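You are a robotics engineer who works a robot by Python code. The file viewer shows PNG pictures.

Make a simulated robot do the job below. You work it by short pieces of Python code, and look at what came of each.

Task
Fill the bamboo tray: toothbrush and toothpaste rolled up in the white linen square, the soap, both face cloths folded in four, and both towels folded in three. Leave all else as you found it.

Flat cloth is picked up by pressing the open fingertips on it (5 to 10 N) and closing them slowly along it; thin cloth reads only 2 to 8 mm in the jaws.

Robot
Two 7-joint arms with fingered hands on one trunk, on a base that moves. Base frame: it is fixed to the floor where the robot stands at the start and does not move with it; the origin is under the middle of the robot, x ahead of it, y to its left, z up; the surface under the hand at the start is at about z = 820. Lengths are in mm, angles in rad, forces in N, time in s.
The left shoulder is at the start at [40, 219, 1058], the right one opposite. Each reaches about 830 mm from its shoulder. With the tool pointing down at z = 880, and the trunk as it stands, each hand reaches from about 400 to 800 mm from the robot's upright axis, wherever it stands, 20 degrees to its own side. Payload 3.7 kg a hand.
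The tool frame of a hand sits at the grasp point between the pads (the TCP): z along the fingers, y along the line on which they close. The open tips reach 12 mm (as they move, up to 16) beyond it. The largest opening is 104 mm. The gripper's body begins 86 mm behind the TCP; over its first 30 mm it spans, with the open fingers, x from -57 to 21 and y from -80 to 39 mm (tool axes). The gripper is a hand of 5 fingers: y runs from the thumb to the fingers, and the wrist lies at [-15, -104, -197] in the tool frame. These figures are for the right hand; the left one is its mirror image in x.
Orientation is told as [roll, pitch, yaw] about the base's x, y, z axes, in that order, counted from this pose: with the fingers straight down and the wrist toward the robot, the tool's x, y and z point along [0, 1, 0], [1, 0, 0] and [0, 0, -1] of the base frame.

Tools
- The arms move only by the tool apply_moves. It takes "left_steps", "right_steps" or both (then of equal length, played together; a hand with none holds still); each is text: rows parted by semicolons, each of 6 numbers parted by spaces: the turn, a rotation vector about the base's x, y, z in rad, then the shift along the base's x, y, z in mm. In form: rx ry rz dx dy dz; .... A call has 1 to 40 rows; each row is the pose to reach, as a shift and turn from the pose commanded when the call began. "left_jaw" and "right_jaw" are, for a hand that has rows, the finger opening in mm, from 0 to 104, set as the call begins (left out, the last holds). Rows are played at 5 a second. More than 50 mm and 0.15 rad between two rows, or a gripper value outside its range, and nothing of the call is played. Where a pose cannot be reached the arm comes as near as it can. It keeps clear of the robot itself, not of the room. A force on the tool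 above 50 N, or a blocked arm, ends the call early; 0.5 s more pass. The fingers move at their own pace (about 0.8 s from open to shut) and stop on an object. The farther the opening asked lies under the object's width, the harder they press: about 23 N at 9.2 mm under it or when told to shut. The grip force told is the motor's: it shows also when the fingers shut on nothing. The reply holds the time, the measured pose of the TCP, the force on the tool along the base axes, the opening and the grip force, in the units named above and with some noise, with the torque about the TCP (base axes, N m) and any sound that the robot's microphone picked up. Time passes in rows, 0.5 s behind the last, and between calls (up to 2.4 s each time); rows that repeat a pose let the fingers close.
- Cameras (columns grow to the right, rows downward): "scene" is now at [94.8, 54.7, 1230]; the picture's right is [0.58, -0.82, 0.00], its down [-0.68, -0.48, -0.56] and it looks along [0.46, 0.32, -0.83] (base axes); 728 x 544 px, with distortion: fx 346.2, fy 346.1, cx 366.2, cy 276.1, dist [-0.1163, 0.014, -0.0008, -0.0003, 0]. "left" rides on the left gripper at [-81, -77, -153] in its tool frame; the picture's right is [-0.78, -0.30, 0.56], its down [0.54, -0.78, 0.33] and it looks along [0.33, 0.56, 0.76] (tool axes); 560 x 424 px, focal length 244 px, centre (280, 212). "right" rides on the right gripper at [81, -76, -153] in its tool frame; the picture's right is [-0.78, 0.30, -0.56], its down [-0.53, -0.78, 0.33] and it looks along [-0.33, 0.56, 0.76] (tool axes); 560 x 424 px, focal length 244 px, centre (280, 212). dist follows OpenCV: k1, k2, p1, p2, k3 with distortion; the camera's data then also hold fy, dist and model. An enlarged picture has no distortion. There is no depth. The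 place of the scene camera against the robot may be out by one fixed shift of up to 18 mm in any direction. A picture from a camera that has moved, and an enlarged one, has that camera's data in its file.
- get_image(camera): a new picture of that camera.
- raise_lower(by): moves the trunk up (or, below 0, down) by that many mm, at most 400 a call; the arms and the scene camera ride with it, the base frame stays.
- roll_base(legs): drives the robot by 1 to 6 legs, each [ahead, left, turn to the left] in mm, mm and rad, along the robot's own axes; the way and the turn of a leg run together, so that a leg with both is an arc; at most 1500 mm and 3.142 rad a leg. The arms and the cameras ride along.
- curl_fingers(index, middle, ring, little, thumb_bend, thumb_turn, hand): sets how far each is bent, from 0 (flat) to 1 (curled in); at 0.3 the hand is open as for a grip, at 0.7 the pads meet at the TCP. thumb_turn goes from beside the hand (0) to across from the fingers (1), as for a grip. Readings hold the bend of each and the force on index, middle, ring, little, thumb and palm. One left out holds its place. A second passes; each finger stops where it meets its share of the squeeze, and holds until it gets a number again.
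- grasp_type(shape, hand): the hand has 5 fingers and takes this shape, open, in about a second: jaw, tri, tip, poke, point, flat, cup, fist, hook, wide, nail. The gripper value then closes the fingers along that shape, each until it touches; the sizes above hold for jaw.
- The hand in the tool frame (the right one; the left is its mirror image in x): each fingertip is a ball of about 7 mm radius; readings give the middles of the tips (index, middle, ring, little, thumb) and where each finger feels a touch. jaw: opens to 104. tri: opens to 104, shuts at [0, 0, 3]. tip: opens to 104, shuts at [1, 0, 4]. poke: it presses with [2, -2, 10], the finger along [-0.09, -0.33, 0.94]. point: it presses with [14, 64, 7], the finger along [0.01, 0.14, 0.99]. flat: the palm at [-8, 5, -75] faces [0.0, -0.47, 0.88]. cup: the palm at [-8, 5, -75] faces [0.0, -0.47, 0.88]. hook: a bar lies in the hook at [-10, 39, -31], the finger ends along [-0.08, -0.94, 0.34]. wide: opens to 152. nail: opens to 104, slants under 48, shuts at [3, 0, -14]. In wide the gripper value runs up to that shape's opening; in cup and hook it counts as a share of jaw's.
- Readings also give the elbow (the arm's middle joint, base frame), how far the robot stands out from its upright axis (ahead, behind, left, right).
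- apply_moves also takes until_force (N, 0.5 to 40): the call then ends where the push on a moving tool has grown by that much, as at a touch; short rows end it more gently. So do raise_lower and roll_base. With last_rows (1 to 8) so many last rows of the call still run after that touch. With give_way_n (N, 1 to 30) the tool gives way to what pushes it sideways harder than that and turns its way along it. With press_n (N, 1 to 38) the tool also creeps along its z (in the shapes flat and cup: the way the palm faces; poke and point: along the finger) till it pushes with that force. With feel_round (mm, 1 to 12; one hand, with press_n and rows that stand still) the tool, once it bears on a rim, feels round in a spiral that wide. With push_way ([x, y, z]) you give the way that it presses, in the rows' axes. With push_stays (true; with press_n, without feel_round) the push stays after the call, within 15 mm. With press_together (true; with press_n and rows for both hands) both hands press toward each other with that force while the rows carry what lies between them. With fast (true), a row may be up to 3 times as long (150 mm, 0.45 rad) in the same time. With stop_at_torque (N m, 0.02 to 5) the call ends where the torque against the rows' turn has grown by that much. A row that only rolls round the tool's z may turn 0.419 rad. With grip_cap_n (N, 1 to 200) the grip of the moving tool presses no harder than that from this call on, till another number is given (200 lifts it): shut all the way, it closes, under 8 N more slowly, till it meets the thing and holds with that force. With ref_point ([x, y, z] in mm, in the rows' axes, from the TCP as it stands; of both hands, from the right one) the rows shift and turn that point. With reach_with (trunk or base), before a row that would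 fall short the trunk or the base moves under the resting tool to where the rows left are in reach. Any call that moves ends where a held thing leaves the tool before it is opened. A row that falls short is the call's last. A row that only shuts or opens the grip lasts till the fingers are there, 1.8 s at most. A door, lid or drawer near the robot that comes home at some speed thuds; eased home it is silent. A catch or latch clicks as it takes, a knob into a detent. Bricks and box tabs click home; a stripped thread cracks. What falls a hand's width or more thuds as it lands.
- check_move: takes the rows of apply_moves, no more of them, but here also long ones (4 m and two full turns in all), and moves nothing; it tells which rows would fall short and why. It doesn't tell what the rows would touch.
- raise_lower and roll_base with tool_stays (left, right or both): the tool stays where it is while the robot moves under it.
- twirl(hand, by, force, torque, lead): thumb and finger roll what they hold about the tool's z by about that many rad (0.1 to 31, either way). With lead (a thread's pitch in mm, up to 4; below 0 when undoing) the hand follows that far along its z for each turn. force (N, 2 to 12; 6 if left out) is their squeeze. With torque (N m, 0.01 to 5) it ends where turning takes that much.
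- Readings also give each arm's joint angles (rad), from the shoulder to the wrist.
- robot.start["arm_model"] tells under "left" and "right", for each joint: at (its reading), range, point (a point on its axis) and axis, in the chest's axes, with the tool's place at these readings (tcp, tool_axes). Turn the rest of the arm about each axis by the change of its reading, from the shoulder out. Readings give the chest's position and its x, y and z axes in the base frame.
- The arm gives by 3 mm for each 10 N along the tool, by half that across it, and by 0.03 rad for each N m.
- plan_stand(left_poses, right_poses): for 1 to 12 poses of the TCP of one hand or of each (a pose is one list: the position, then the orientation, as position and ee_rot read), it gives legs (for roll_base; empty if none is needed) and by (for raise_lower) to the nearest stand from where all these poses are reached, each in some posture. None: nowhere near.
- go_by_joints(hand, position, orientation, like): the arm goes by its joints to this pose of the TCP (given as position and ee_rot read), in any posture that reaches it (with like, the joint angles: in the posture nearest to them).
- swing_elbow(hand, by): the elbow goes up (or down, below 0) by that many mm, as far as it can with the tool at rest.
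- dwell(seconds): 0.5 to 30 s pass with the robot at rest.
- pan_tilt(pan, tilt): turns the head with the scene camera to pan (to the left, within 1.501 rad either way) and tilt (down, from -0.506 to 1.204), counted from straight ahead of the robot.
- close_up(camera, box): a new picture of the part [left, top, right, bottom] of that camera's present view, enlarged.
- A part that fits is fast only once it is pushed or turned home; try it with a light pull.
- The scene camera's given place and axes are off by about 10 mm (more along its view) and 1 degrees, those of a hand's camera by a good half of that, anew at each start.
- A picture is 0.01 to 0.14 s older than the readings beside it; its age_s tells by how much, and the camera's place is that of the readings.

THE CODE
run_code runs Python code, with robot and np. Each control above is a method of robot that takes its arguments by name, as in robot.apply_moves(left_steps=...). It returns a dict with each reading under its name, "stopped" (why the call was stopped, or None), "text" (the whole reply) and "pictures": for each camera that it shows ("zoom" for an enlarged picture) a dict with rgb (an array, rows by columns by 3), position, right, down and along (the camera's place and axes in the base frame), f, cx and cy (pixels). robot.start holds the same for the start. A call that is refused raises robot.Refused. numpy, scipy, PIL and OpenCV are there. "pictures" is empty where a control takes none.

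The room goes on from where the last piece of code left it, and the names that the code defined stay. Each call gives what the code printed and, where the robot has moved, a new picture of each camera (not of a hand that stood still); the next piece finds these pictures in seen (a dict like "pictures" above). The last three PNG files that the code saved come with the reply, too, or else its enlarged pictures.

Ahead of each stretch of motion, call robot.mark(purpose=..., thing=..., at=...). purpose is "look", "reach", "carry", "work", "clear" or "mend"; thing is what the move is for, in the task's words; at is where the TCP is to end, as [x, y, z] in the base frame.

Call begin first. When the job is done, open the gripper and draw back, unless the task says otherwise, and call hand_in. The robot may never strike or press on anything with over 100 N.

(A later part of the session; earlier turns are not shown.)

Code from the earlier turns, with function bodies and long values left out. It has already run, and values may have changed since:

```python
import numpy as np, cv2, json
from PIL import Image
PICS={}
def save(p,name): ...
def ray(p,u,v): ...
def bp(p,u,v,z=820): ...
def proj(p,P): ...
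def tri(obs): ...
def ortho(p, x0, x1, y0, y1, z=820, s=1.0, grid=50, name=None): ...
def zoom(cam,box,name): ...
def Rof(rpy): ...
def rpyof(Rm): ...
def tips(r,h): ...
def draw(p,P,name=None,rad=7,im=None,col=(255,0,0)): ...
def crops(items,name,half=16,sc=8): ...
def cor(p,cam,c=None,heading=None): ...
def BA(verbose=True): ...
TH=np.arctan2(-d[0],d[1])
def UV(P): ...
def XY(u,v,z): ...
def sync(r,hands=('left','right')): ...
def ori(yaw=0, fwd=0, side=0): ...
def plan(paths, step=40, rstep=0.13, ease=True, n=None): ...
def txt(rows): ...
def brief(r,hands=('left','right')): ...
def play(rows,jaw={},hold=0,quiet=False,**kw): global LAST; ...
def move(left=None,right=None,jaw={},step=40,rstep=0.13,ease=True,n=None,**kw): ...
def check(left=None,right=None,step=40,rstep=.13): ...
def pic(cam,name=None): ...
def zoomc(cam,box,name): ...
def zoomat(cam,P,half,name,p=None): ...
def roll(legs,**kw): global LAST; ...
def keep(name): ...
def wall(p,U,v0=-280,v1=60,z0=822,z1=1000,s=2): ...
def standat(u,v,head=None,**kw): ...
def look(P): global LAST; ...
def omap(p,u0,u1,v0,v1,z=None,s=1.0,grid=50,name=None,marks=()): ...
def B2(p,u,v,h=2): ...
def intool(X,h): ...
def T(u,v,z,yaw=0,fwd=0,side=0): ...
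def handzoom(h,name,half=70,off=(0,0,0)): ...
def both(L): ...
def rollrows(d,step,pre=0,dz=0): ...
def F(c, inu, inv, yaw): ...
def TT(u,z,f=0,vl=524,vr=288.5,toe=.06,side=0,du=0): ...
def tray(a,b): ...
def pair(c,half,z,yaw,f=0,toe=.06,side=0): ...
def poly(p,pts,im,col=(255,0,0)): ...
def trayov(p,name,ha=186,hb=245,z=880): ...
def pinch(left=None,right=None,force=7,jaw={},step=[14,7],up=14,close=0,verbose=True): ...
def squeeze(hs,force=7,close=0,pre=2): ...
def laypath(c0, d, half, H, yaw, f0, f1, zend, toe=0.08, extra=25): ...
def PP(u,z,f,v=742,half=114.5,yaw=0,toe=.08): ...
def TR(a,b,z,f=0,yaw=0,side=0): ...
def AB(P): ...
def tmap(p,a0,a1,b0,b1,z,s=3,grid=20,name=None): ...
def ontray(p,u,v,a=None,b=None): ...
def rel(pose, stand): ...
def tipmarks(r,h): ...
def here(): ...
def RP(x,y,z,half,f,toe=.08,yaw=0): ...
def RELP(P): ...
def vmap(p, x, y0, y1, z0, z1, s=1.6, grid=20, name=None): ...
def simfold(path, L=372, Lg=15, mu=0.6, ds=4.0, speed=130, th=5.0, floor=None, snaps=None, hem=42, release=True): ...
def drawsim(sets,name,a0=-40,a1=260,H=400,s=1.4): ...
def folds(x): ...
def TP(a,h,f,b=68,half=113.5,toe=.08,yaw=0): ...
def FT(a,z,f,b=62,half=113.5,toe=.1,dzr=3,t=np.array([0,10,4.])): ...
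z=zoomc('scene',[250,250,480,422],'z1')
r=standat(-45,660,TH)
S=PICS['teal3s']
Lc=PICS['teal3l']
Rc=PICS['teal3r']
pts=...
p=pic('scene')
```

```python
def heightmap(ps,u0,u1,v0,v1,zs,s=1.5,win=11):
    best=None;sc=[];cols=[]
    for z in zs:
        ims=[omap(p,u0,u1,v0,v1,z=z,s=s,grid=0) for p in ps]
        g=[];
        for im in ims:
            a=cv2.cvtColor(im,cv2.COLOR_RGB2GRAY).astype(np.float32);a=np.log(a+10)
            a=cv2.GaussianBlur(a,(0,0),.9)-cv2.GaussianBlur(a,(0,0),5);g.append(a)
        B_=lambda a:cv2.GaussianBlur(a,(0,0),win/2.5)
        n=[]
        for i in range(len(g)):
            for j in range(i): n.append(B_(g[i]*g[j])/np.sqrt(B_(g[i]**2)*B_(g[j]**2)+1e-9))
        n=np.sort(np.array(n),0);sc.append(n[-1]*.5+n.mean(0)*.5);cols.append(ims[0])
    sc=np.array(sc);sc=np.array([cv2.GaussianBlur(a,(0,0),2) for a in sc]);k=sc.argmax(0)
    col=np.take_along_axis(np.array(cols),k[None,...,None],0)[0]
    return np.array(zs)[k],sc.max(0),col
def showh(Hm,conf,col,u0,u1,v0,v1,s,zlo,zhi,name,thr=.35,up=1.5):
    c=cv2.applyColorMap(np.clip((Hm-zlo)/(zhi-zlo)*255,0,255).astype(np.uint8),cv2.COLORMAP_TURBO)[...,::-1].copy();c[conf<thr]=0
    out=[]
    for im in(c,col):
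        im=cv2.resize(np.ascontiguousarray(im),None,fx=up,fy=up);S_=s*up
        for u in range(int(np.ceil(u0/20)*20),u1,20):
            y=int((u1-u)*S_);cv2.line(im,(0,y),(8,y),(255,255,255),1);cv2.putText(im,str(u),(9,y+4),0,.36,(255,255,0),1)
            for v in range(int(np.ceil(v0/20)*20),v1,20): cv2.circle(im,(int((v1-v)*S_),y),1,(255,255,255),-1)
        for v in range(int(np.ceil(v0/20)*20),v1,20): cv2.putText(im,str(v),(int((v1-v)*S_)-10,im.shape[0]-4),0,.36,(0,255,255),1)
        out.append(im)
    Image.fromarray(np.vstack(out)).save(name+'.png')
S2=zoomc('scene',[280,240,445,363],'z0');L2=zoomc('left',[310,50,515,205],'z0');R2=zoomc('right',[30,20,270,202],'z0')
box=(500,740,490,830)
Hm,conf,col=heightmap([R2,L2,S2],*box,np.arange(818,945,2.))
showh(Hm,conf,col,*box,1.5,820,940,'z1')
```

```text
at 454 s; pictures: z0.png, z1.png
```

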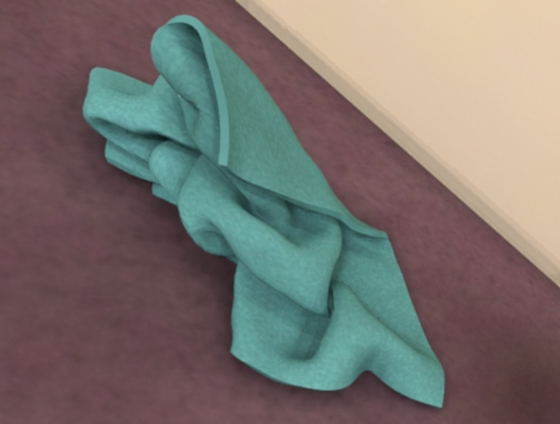

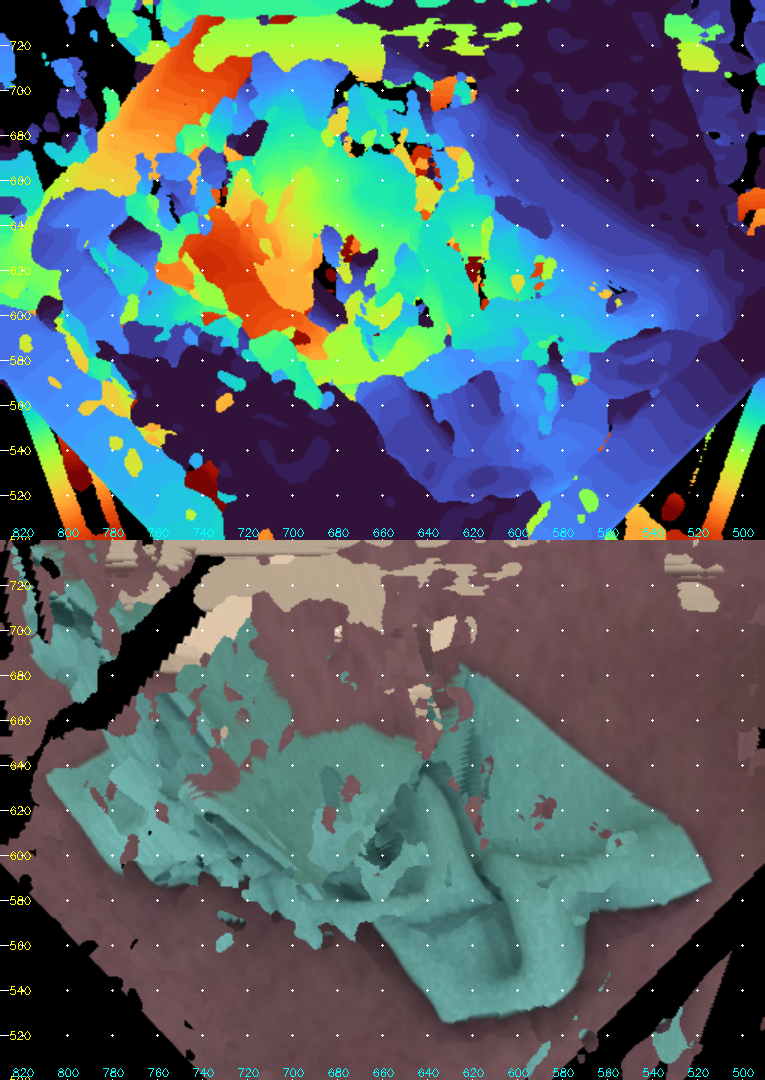

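```python
yB=.1;dB=np.array([np.cos(yB),np.sin(yB)]);gB=np.array([604,692.])
def PB(back,z=905,f=1.0): return T(*(gB-back*dB),z,yB,f)
Wl=[T(470,760,975,0,.55),PB(62,914)]
check(left=Wl+[PB(0)],step=35)
check(left=Wl+[PB(0),T(600,710,1000,0,.9),T(520,775,1330,-.08,.6)],step=45)
```

```text
12 rows: every row is in reach
left fingertips at the last pose, as now bent (base frame): [[545.0, 747.0, 916.0], [542.0, 764.0, 916.0], [535.0, 780.0, 918.0], [524.0, 792.0, 927.0], [525.0, 749.0, 887.0]]
23 rows: every row is in reach
left fingertips at the last pose, as now bent (base frame): [[456.0, 819.0, 1335.0], [456.0, 836.0, 1335.0], [453.0, 853.0, 1338.0], [449.0, 867.0, 1350.0], [427.0, 824.0, 1316.0]]
at 454 s; pictures: scene
```

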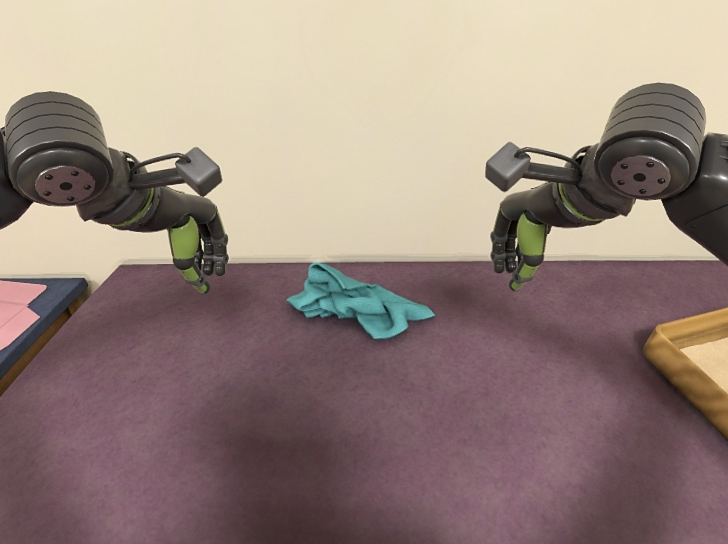

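```python
robot.mark(purpose='reach',thing='teal towel',at=list(map(float,PB(0)[0])))
r=robot.grasp_type(shape='tri',hand='left');LAST=r
r=move(left=Wl,jaw={'left':34},step=[38,28])
print(np.array([UV(t) for t in tips(r,'left')]))
L3=zoomat('left',XY(590,690,895),75,'z1')
R3=zoomat('right',XY(590,690,895),50,'z2')
S3=zoomat('scene',XY(590,690,895),45,'z3')
```

```text
t 458.3 stopped: None
  left uvz [543.3 688.5 912.2] rpy [0.005, -1.003, 0.193] F [-0.2, -0.2, -0.1] open 33.5 grip 0.1 ff [0.0, 0.0, 0.0, 0.0, 0.1, 0.0]
  > left joints allow a turn about the tool's z of: [1.92, -1.571]
[[560.3 682.1 930.4]
 [558.4 698.9 930.2]
 [490.5 708.6 935.5]
 [483.3 719.5 938.6]
 [532.3 687.2 889.6]]
at 458 s; pictures: scene, left, z1.png, z2.png, z3.png
```

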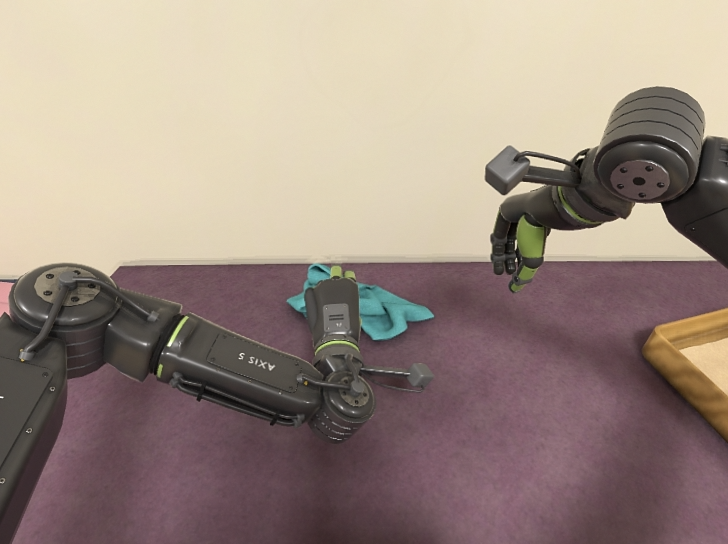

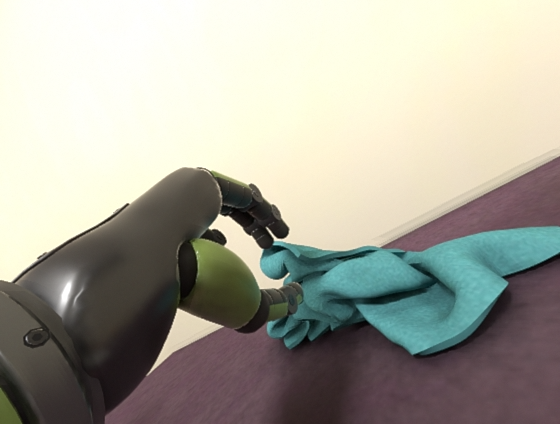

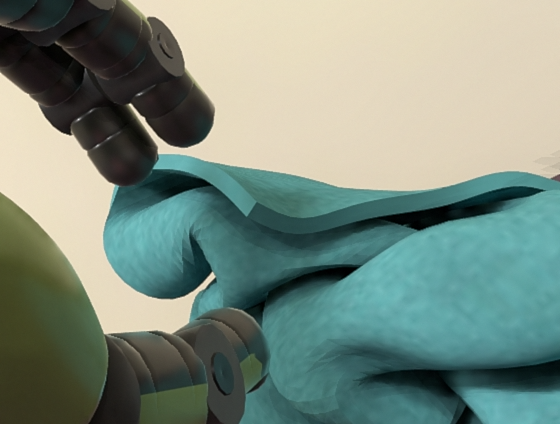

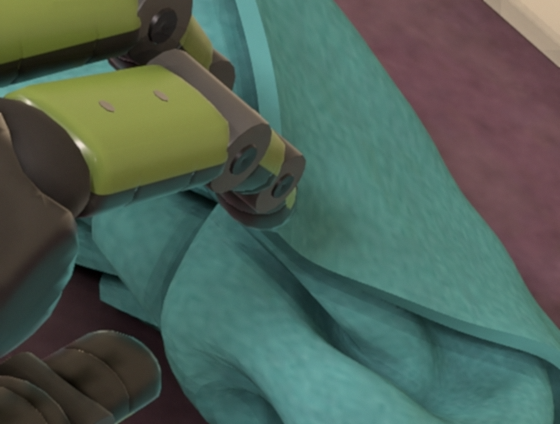

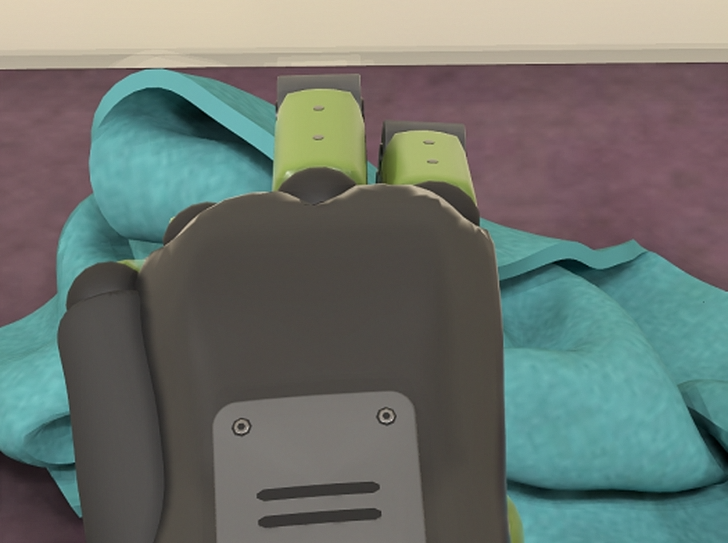

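```python
gB=np.array([603,690.5])
r=move(left=[PB(35,909),PB(14,907.5),PB(0,909)],step=[14,10,8],quiet=True)
print(np.array([UV(t) for t in tips(r,'left')[[0,1,4]]]),r['left_ft_force'])
zoomat('left',XY(595,690,900),60,'z1')
```

```text
[[621.7 685.  925.1]
 [619.7 701.7 924.9]
 [593.6 690.1 884.3]] [-0.1, 0.3, -0.4]
at 460 s; pictures: scene, left, z1.png
```

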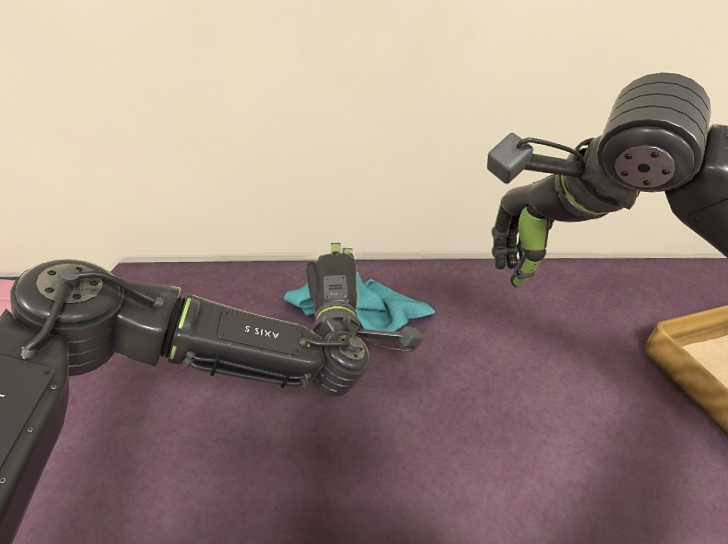

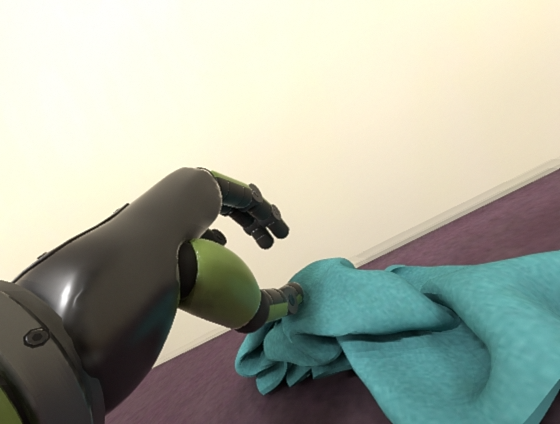

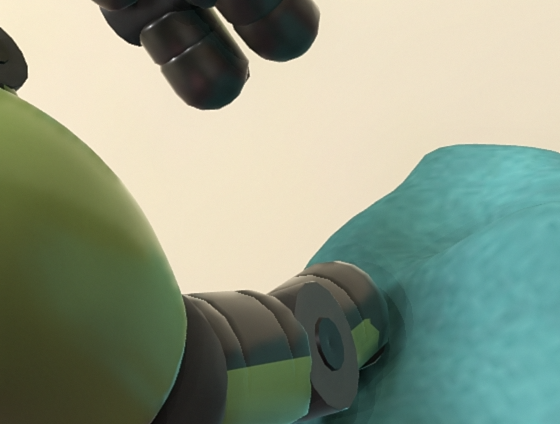

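```python
R4=zoomat('right',XY(660,680,850),130,'z1')
S4=zoomat('scene',XY(660,680,850),85,'z2');brief(LAST)
```

```text
t 460.2 stopped: None
  left uvz [604.6 691.4 906.9] rpy [0.005, -1.002, 0.194] F [-0.1, 0.3, -0.4] open 33.5 grip 0.0 ff [0.0, 0.0, 0.0, 0.0, 0.1, 0.0]
  right uvz [ 435.9  467.  1032.1] rpy [-0.003, -0.049, 0.193] F [-0.5, -0.3, -0.7] open 19.0 grip 0.0 ff [0.1, 0.0, 0.0, 0.0, 0.1, 0.1]
  > left joints allow a turn about the tool's z of: [1.745, -2.269]
at 461 s; pictures: z1.png, z2.png
```

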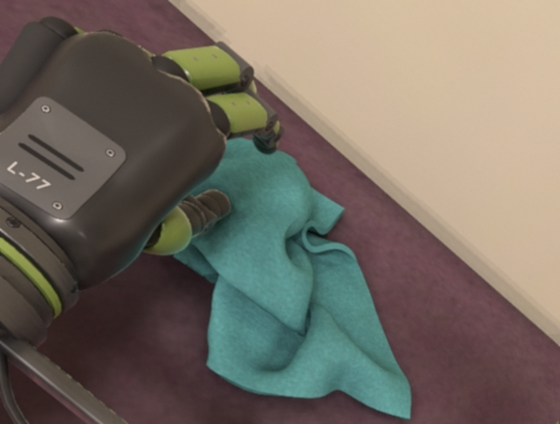

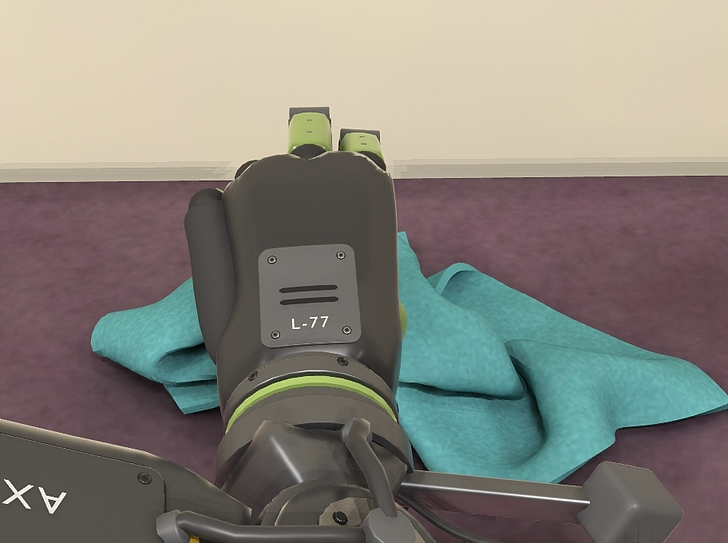

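```python
robot.mark(purpose='mend',thing='teal towel',at=list(map(float,XY(600,800,990))))
r=move(left=[T(588,695,925,.1,.95),T(590,745,965,0,.55),T(600,810,985,-.2,.15)],step=[18,35,35])
L5=zoomat('left',XY(650,670,850),150,'z1')
R5=zoomat('right',XY(660,680,850),130,'z2')
S5=zoomat('scene',XY(660,670,850),90,'z3')
```

```text
t 463.6 stopped: None
  left uvz [600.6 810.4 983.6] rpy [-0.001, -0.152, -0.097] F [0.0, -1.2, -0.1] open 33.5 grip 0.0 ff [0.0, 0.1, 0.1, 0.0, 0.0, 0.0]
  > left joints allow a turn about the tool's z of: [1.396, -1.92]
at 464 s; pictures: scene, left, z1.png, z2.png, z3.png
```

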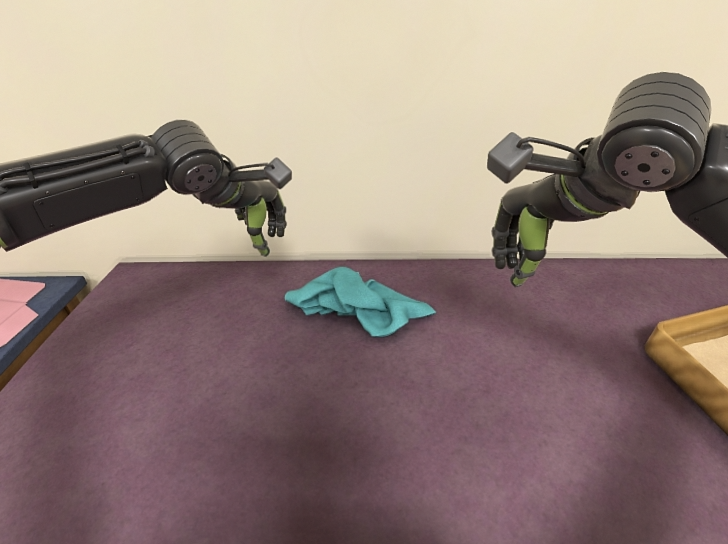

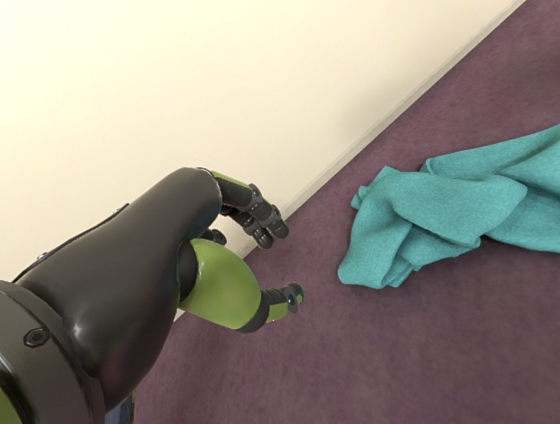

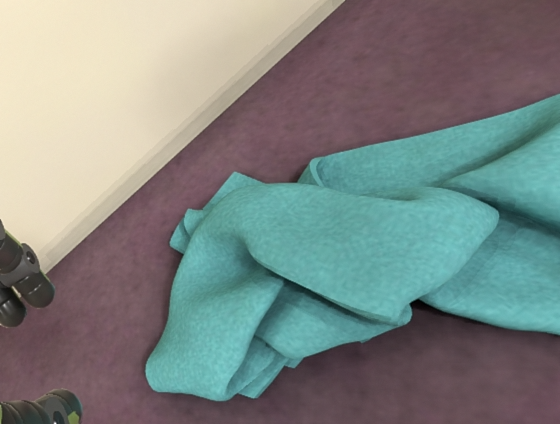

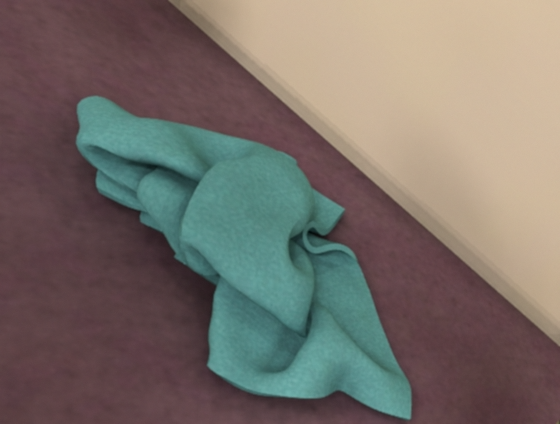

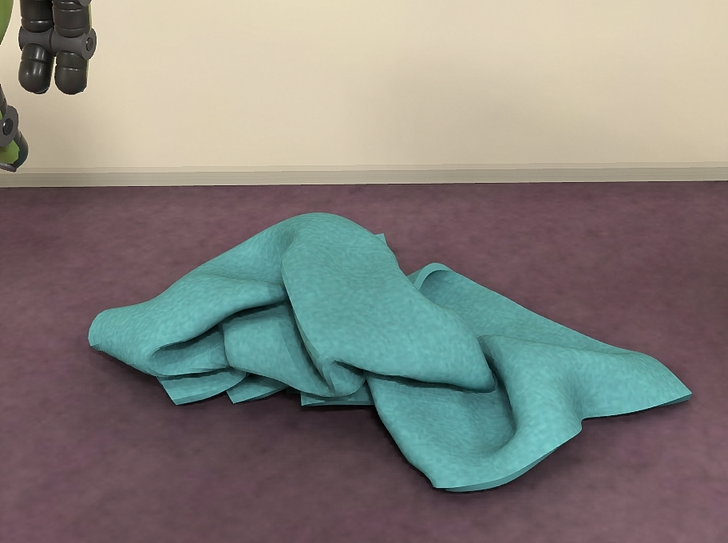

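```python
S6=zoomc('scene',[350,275,450,350],'z0');R6=zoomat('right',XY(600,560,835),70,'z0');L6=zoomc('left',[400,100,560,221],'z0')
box=(540,690,490,650)
Hm,conf,col=heightmap([R6,S6],*box,np.arange(818,870,1.),s=2,win=13)
showh(Hm,conf,col,*box,2,820,865,'z1',up=1.6)
pe=(603,549,.12)
Wl=[T(605,640,965,0,.05),T(pe[0],pe[1],880,pe[2])];Wr=[T(400,380,1045,.25,.1),T(370,300,1060,.4,.2)]
check(left=Wl+[T(pe[0],pe[1],835,pe[2]),T(560,600,1000,0,.2),T(500,720,1345,-.1,.6)],right=Wr+[(None,None)]*3)
```

```text
25 rows: every row is in reach
left fingertips at the last pose, as now bent (base frame): [[448.0, 760.0, 1354.0], [447.0, 777.0, 1354.0], [388.0, 793.0, 1385.0], [384.0, 805.0, 1390.0], [407.0, 768.0, 1327.0]]
right fingertips at the last pose, as now bent (base frame): [[351.0, 350.0, 1059.0], [359.0, 335.0, 1059.0], [368.0, 320.0, 1064.0], [373.0, 306.0, 1076.0], [324.0, 328.0, 1053.0]]
at 464 s; pictures: scene, z0.png, z1.png
```

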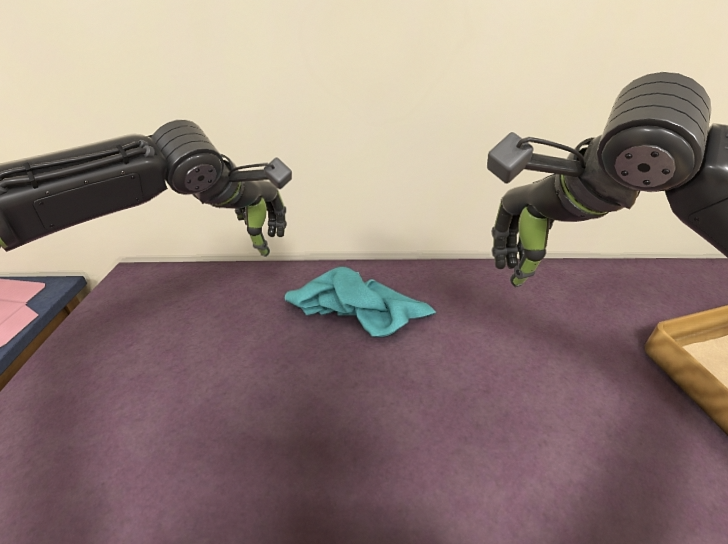

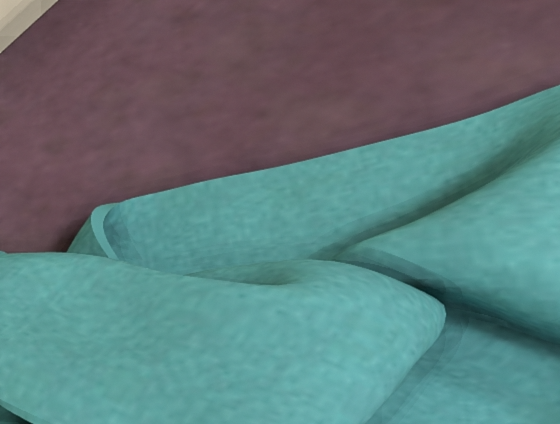

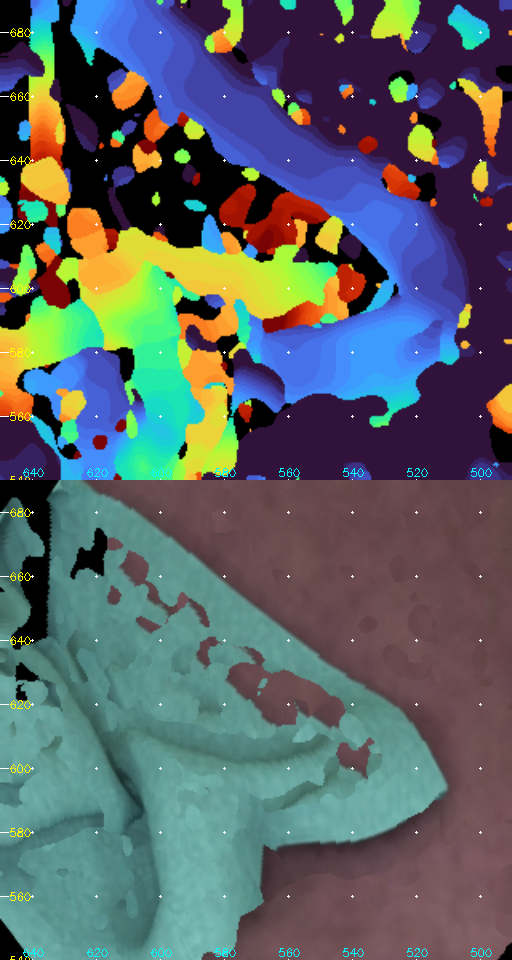

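```python
pe=(603.5,547,.12)
robot.mark(purpose='reach',thing='teal towel',at=list(map(float,XY(pe[0],pe[1],836))))
Wl=[T(605,620,955,0.05,.04),T(pe[0],pe[1],880,pe[2]),T(pe[0],pe[1],850,pe[2]),T(pe[0],pe[1],836,pe[2])];Wr=[T(400,380,1045,.25,.1),T(370,300,1060,.4,.2),(None,None),(None,None)]
r=move(left=Wl,right=Wr,jaw={'right':44},step=[40,30,16,8],quiet=True)
robot.mark(purpose='work',thing='teal towel',at=list(map(float,XY(500,720,1345))))
r=squeeze(['left'],5)
r=move(left=[T(598,549,878,pe[2],.03)],step=16);sync(r,['left'])
handzoom('left','z1',110,(0,0,-10));zoomat('scene',XY(610,580,850),75,'z2')
```

```text
{'left': (array([605.6, 546.5, 832.7]), 3.5)}
t 471.1 stopped: None
  left uvz [604.7 548.1 832.1] rpy [0.005, -0.007, 0.22] F [0.0, 1.2, 5.3] open 7.6 grip 23.3 ff [0.1, 0.0, 0.1, 0.1, 0.1, 0.1]
  > left joints allow a turn about the tool's z of: [1.047, 0.0]
[-10.7, 10.7, 4.4] [8.2, 9.6, 3.6] [-2.2, -6.5, 1.4]
t 473.2 stopped: None
  left uvz [597.4 549.1 879.2] rpy [-0.002, -0.022, 0.221] F [-0.1, 0.3, -0.5] open 7.6 grip 22.9 ff [0.1, 0.0, 0.0, 0.1, 0.0, 0.1]
  > left joints allow a turn about the tool's z of: [1.222, -0.175]
at 473 s; pictures: scene, right, left, z1.png, z2.png
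```

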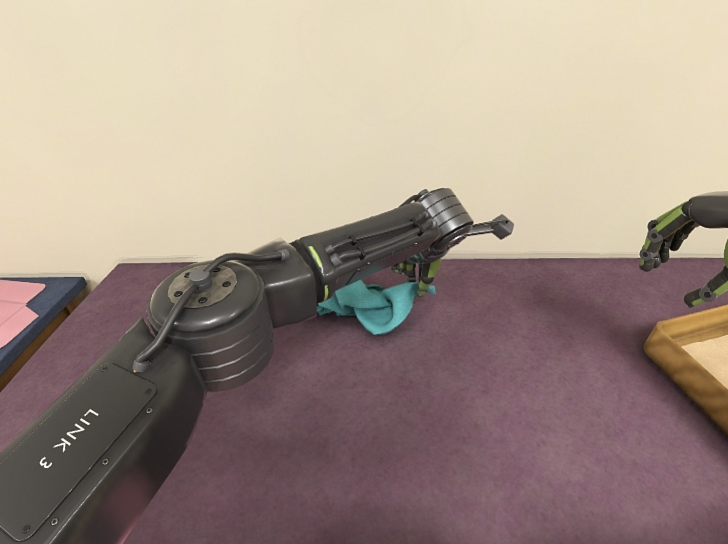

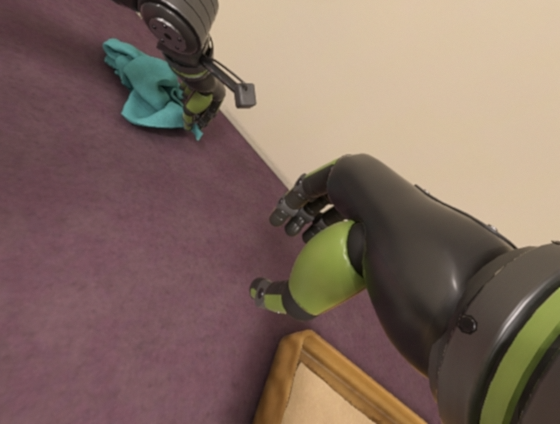

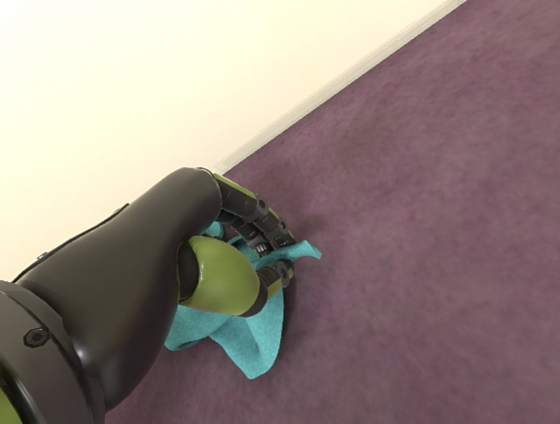

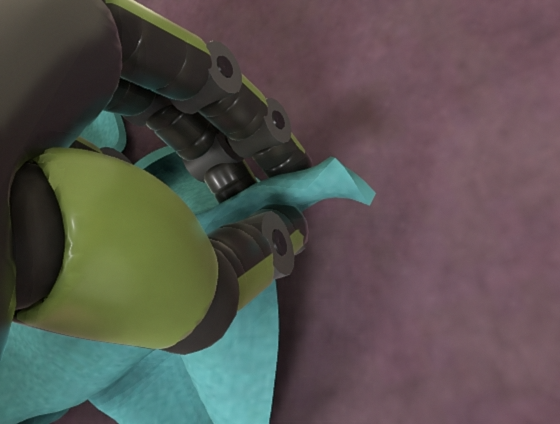

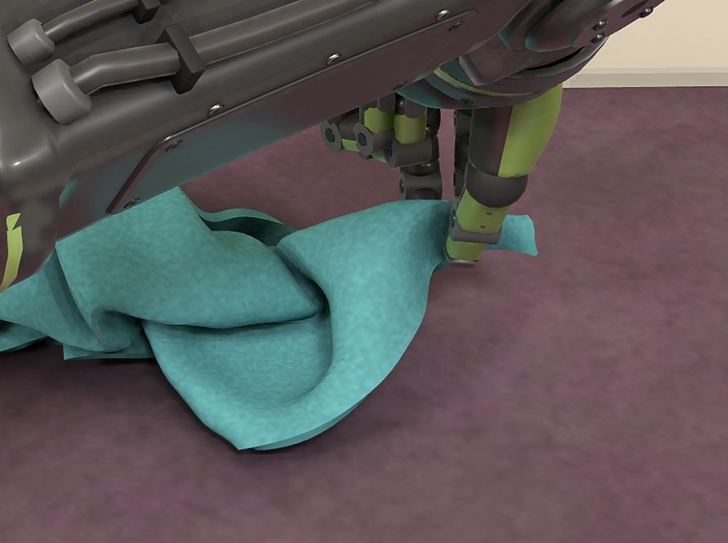

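```python
W=[T(575,600,990,0.05,.15,-.3),T(530,690,1190,-.1,.4,-.7),T(505,735,1350,-.15,.5,-.85)]
check(left=W)
r=move(left=W,step=[28,35,35])
```

```text
14 rows: every row is in reach
left fingertips at the last pose, as now bent (base frame): [[435.0, 772.0, 1360.0], [442.0, 785.0, 1347.0], [416.0, 849.0, 1369.0], [419.0, 859.0, 1363.0], [423.0, 781.0, 1347.0]]
t 477.1 stopped: None
  left uvz [ 505.3  734.3 1349.3] rpy [-0.855, -0.497, -0.047] F [0.5, -0.3, -0.2] open 7.4 grip 23.3 ff [0.0, 0.1, 0.1, 0.0, 0.0, 0.0]
  > left joints allow a turn about the tool's z of: [1.222, -1.396]
at 477 s; pictures: scene, left
```

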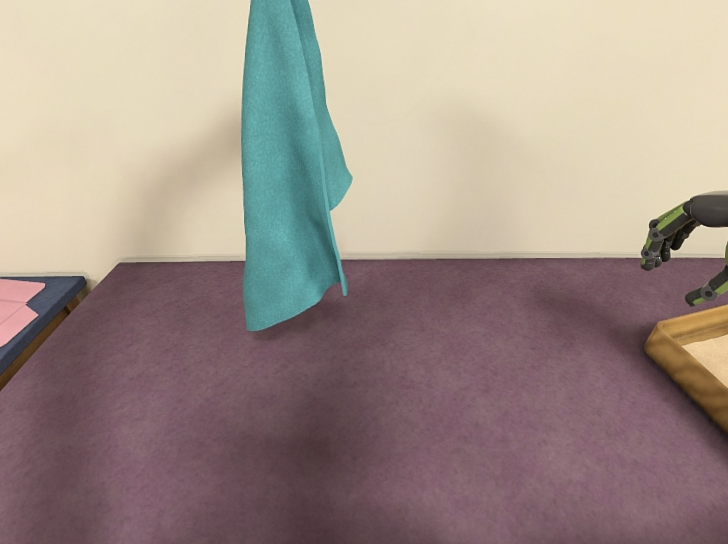

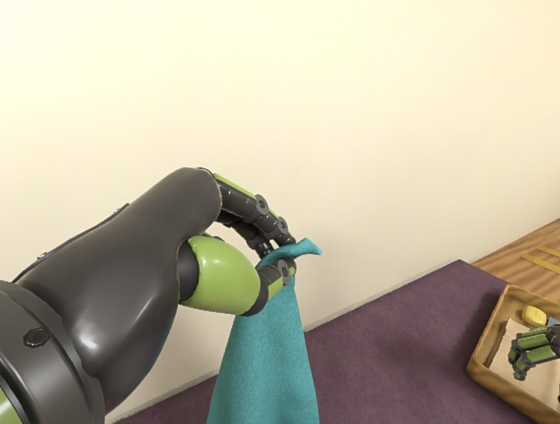

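```python
S7=zoomc('scene',[200,10,440,340],'z1') if 0 else zoomc('scene',[80,0,540,344],'z1')
S8=zoomc('scene',[280,130,400,220],'z2')
R7=pic('right');Image.fromarray(R7['rgb']).save('z3.png')
```

```text
at 480 s; pictures: z1.png, z2.png, z3.png
```

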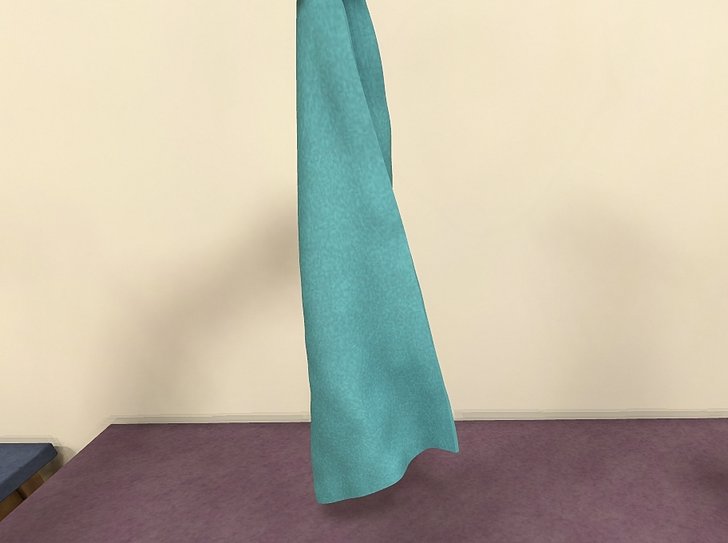

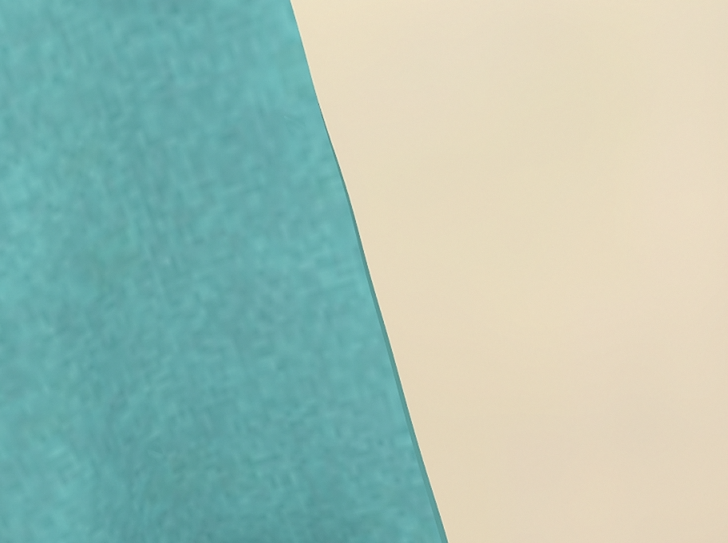

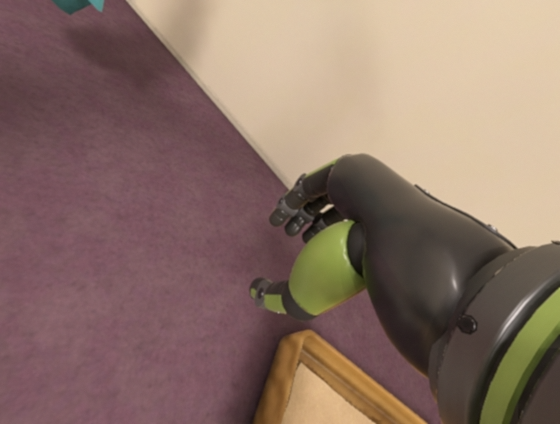

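```python
S7=zoomc('scene',[80,0,540,344],'z1');print(robot.get_image(camera='scene').get('clock'))
L7=zoomc('left',[160,220,400,424],'z2')
```

```text
None
at 483 s; pictures: z1.png, z2.png
```

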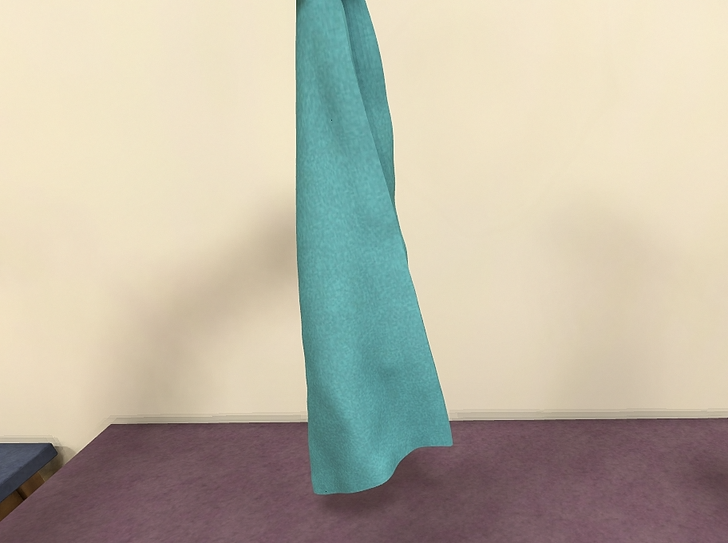

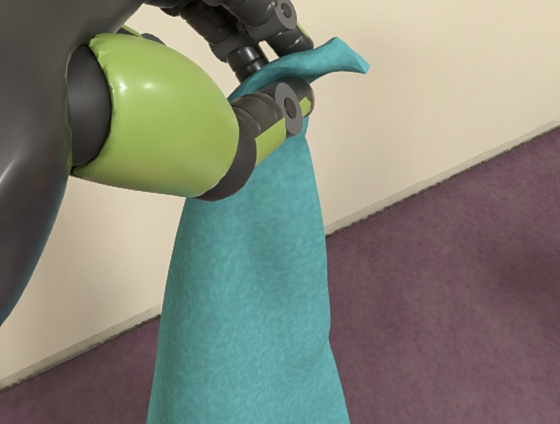

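```python
Wr=[T(450,420,1085,.3,.15,.55),T(535,545,1095,.1,.1,1.1)]
check(right=Wr+[T(545,690,1075,.1,.1,1.1)])
check(right=Wr+[T(560,690,1075,-.3,.1,1.1)])
```

```text
15 rows: every row is in reach
right fingertips at the last pose, as now bent (base frame): [[500.0, 754.0, 1081.0], [503.0, 747.0, 1066.0], [507.0, 736.0, 1053.0], [513.0, 719.0, 1045.0], [444.0, 738.0, 1070.0]]
15 rows: every row is in reach
right fingertips at the last pose, as now bent (base frame): [[518.0, 744.0, 1081.0], [518.0, 736.0, 1066.0], [517.0, 725.0, 1053.0], [516.0, 707.0, 1045.0], [460.0, 752.0, 1070.0]]
at 486 s; pictures: scene
```

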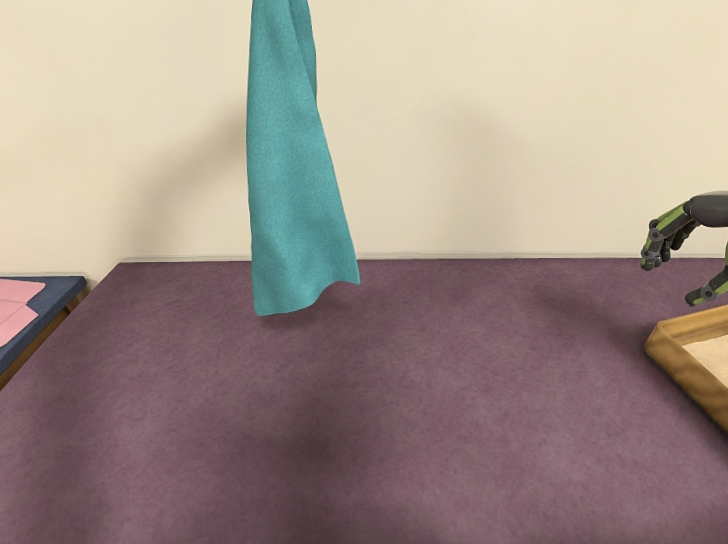

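```python
robot.mark(purpose='reach',thing='teal towel',at=list(map(float,XY(545,680,1075))))
r=robot.grasp_type(shape='tri',hand='right');LAST=r
Wl=[T(505,735,1350,-.33,.5,-.85),T(505,735,1350,-.55,.5,-.85)]
r=move(left=Wl,right=Wr,jaw={'right':50},step=[35,28],rstep=.1)
```

```text
t 490.1 stopped: None
  left uvz [ 505.8  735.4 1348.7] rpy [-0.858, -0.5, -0.442] F [-0.6, 0.1, -0.5] open 6.7 grip 23.1 ff [0.0, 0.0, 0.0, 0.0, 0.0, 0.0]
  right uvz [ 535.2  545.9 1096.3] rpy [1.097, -0.101, 0.196] F [0.1, 0.0, 0.3] open 50.2 grip 0.0 ff [0.0, 0.1, 0.0, 0.1, 0.1, 0.0]
  > left joints allow a turn about the tool's z of: [0.524, -1.047]
  > right joints allow a turn about the tool's z of: [1.92, -1.745]
at 490 s; pictures: scene, right, left
```

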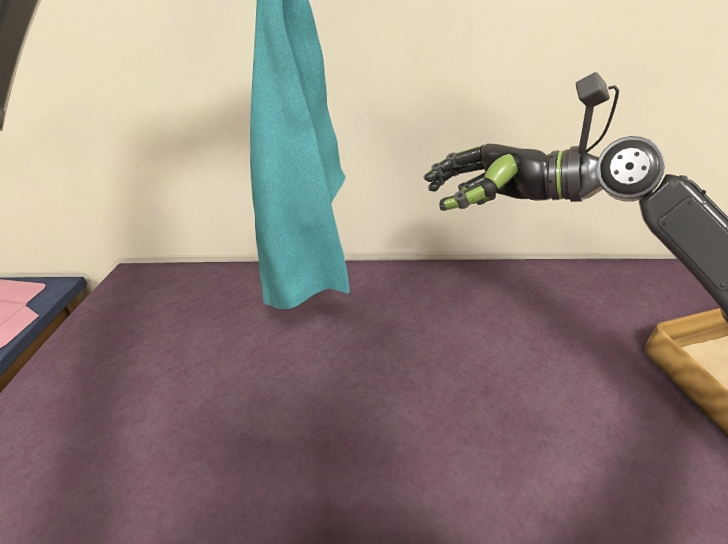

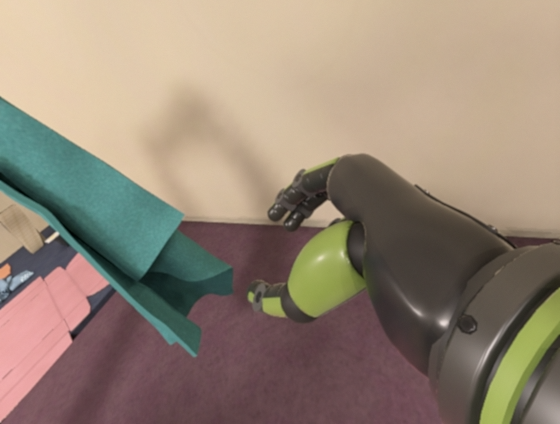

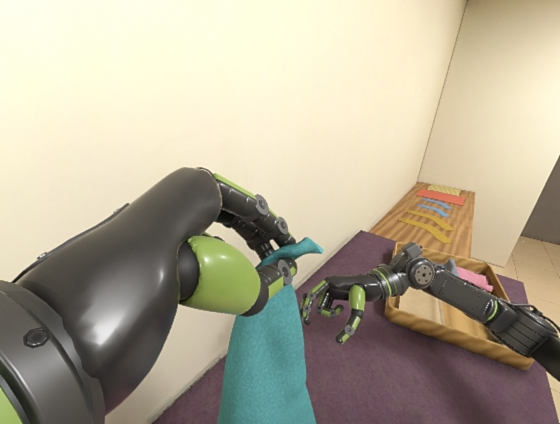

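```python
R8=zoomc('right',[0,130,300,357],'z1');S8=zoomc('scene',[240,100,420,235],'z2')
```

```text
at 490 s; pictures: z1.png, z2.png
```

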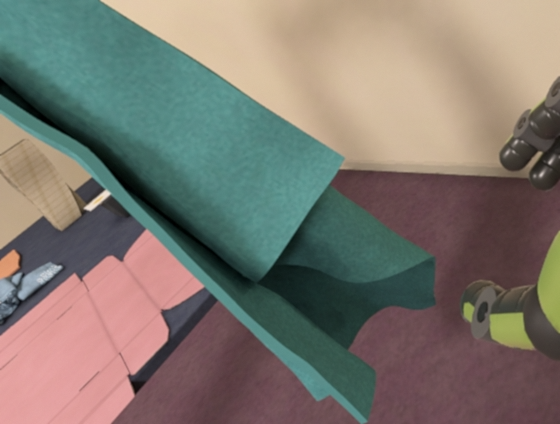

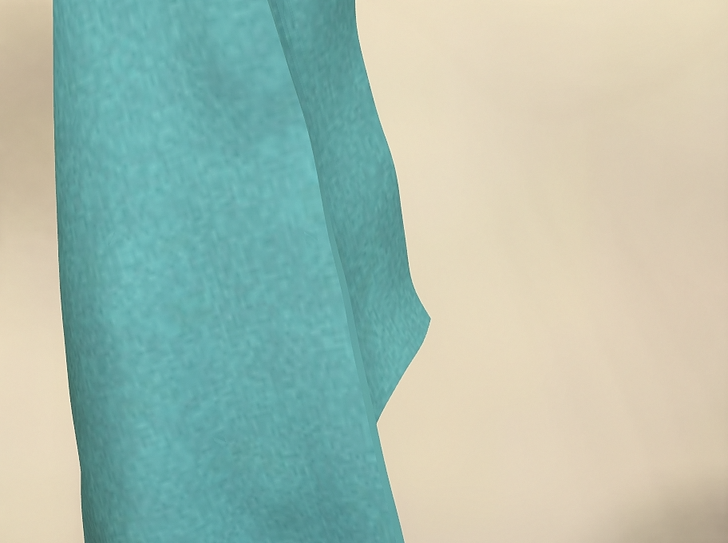

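```python
Bp,res=tri([(R8,345,158),(S8,431,319)]);print('B',UV(Bp),res)
def epi(pa,pt,pb,curve):
    # point pt of picture pa against the polyline in pb
    c=np.array(curve,float);t=np.linspace(0,len(c)-1,400);q=np.c_[np.interp(t,range(len(c)),c[:,0]),np.interp(t,range(len(c)),c[:,1])]
    o=[tri([(pa,*pt),(pb,*x)]) for x in q];k=int(np.argmin([a[1][0] for a in o]));return UV(o[k][0]),round(float(o[k][1][0]),1)
for pt in[(412,280),(398,180),(360,55)]: print('short',epi(S8,pt,R8,[(345,158),(290,128),(240,98),(160,42),(100,0)]))
for pt in[(420,352),(400,385),(378,422)]: print('long',epi(S8,pt,R8,[(345,158),(325,190),(295,235),(262,282)]))
for pt in[(300,100),(345,300),(376,425),(400,530)]: print('front edge',epi(S8,pt,R8,[(0,110),(80,160),(130,215),(215,295),(300,360),(365,422)]))
R9=zoomc('right',[0,130,300,357],'z1');S9=zoomc('scene',[240,100,420,235],'z2')
```

```text
B [ 560.6  675.8 1106.6] [np.float64(0.49564302283304607), np.float64(0.4956430228327442)]
short (array([ 557.1,  682. , 1122.5]), 0.1)
short (array([ 547.2,  684.6, 1158.9]), 0.0)
short (array([ 542.5,  694.3, 1197.7]), 0.0)
long (array([ 543. ,  679.4, 1101.2]), 0.0)
long (array([ 526.8,  685.9, 1095.4]), 0.0)
long (array([ 508.5,  692.7, 1089.5]), 0.0)
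front edge (array([ 484.3,  706.5, 1195.5]), 0.0)
front edge (array([ 475.3,  697.1, 1142.4]), 0.1)
front edge (array([ 468.6,  689.6, 1105.8]), 0.1)
front edge (array([ 465.4,  683.8, 1071.1]), 0.1)
at 490 s; pictures: z1.png, z2.png
```

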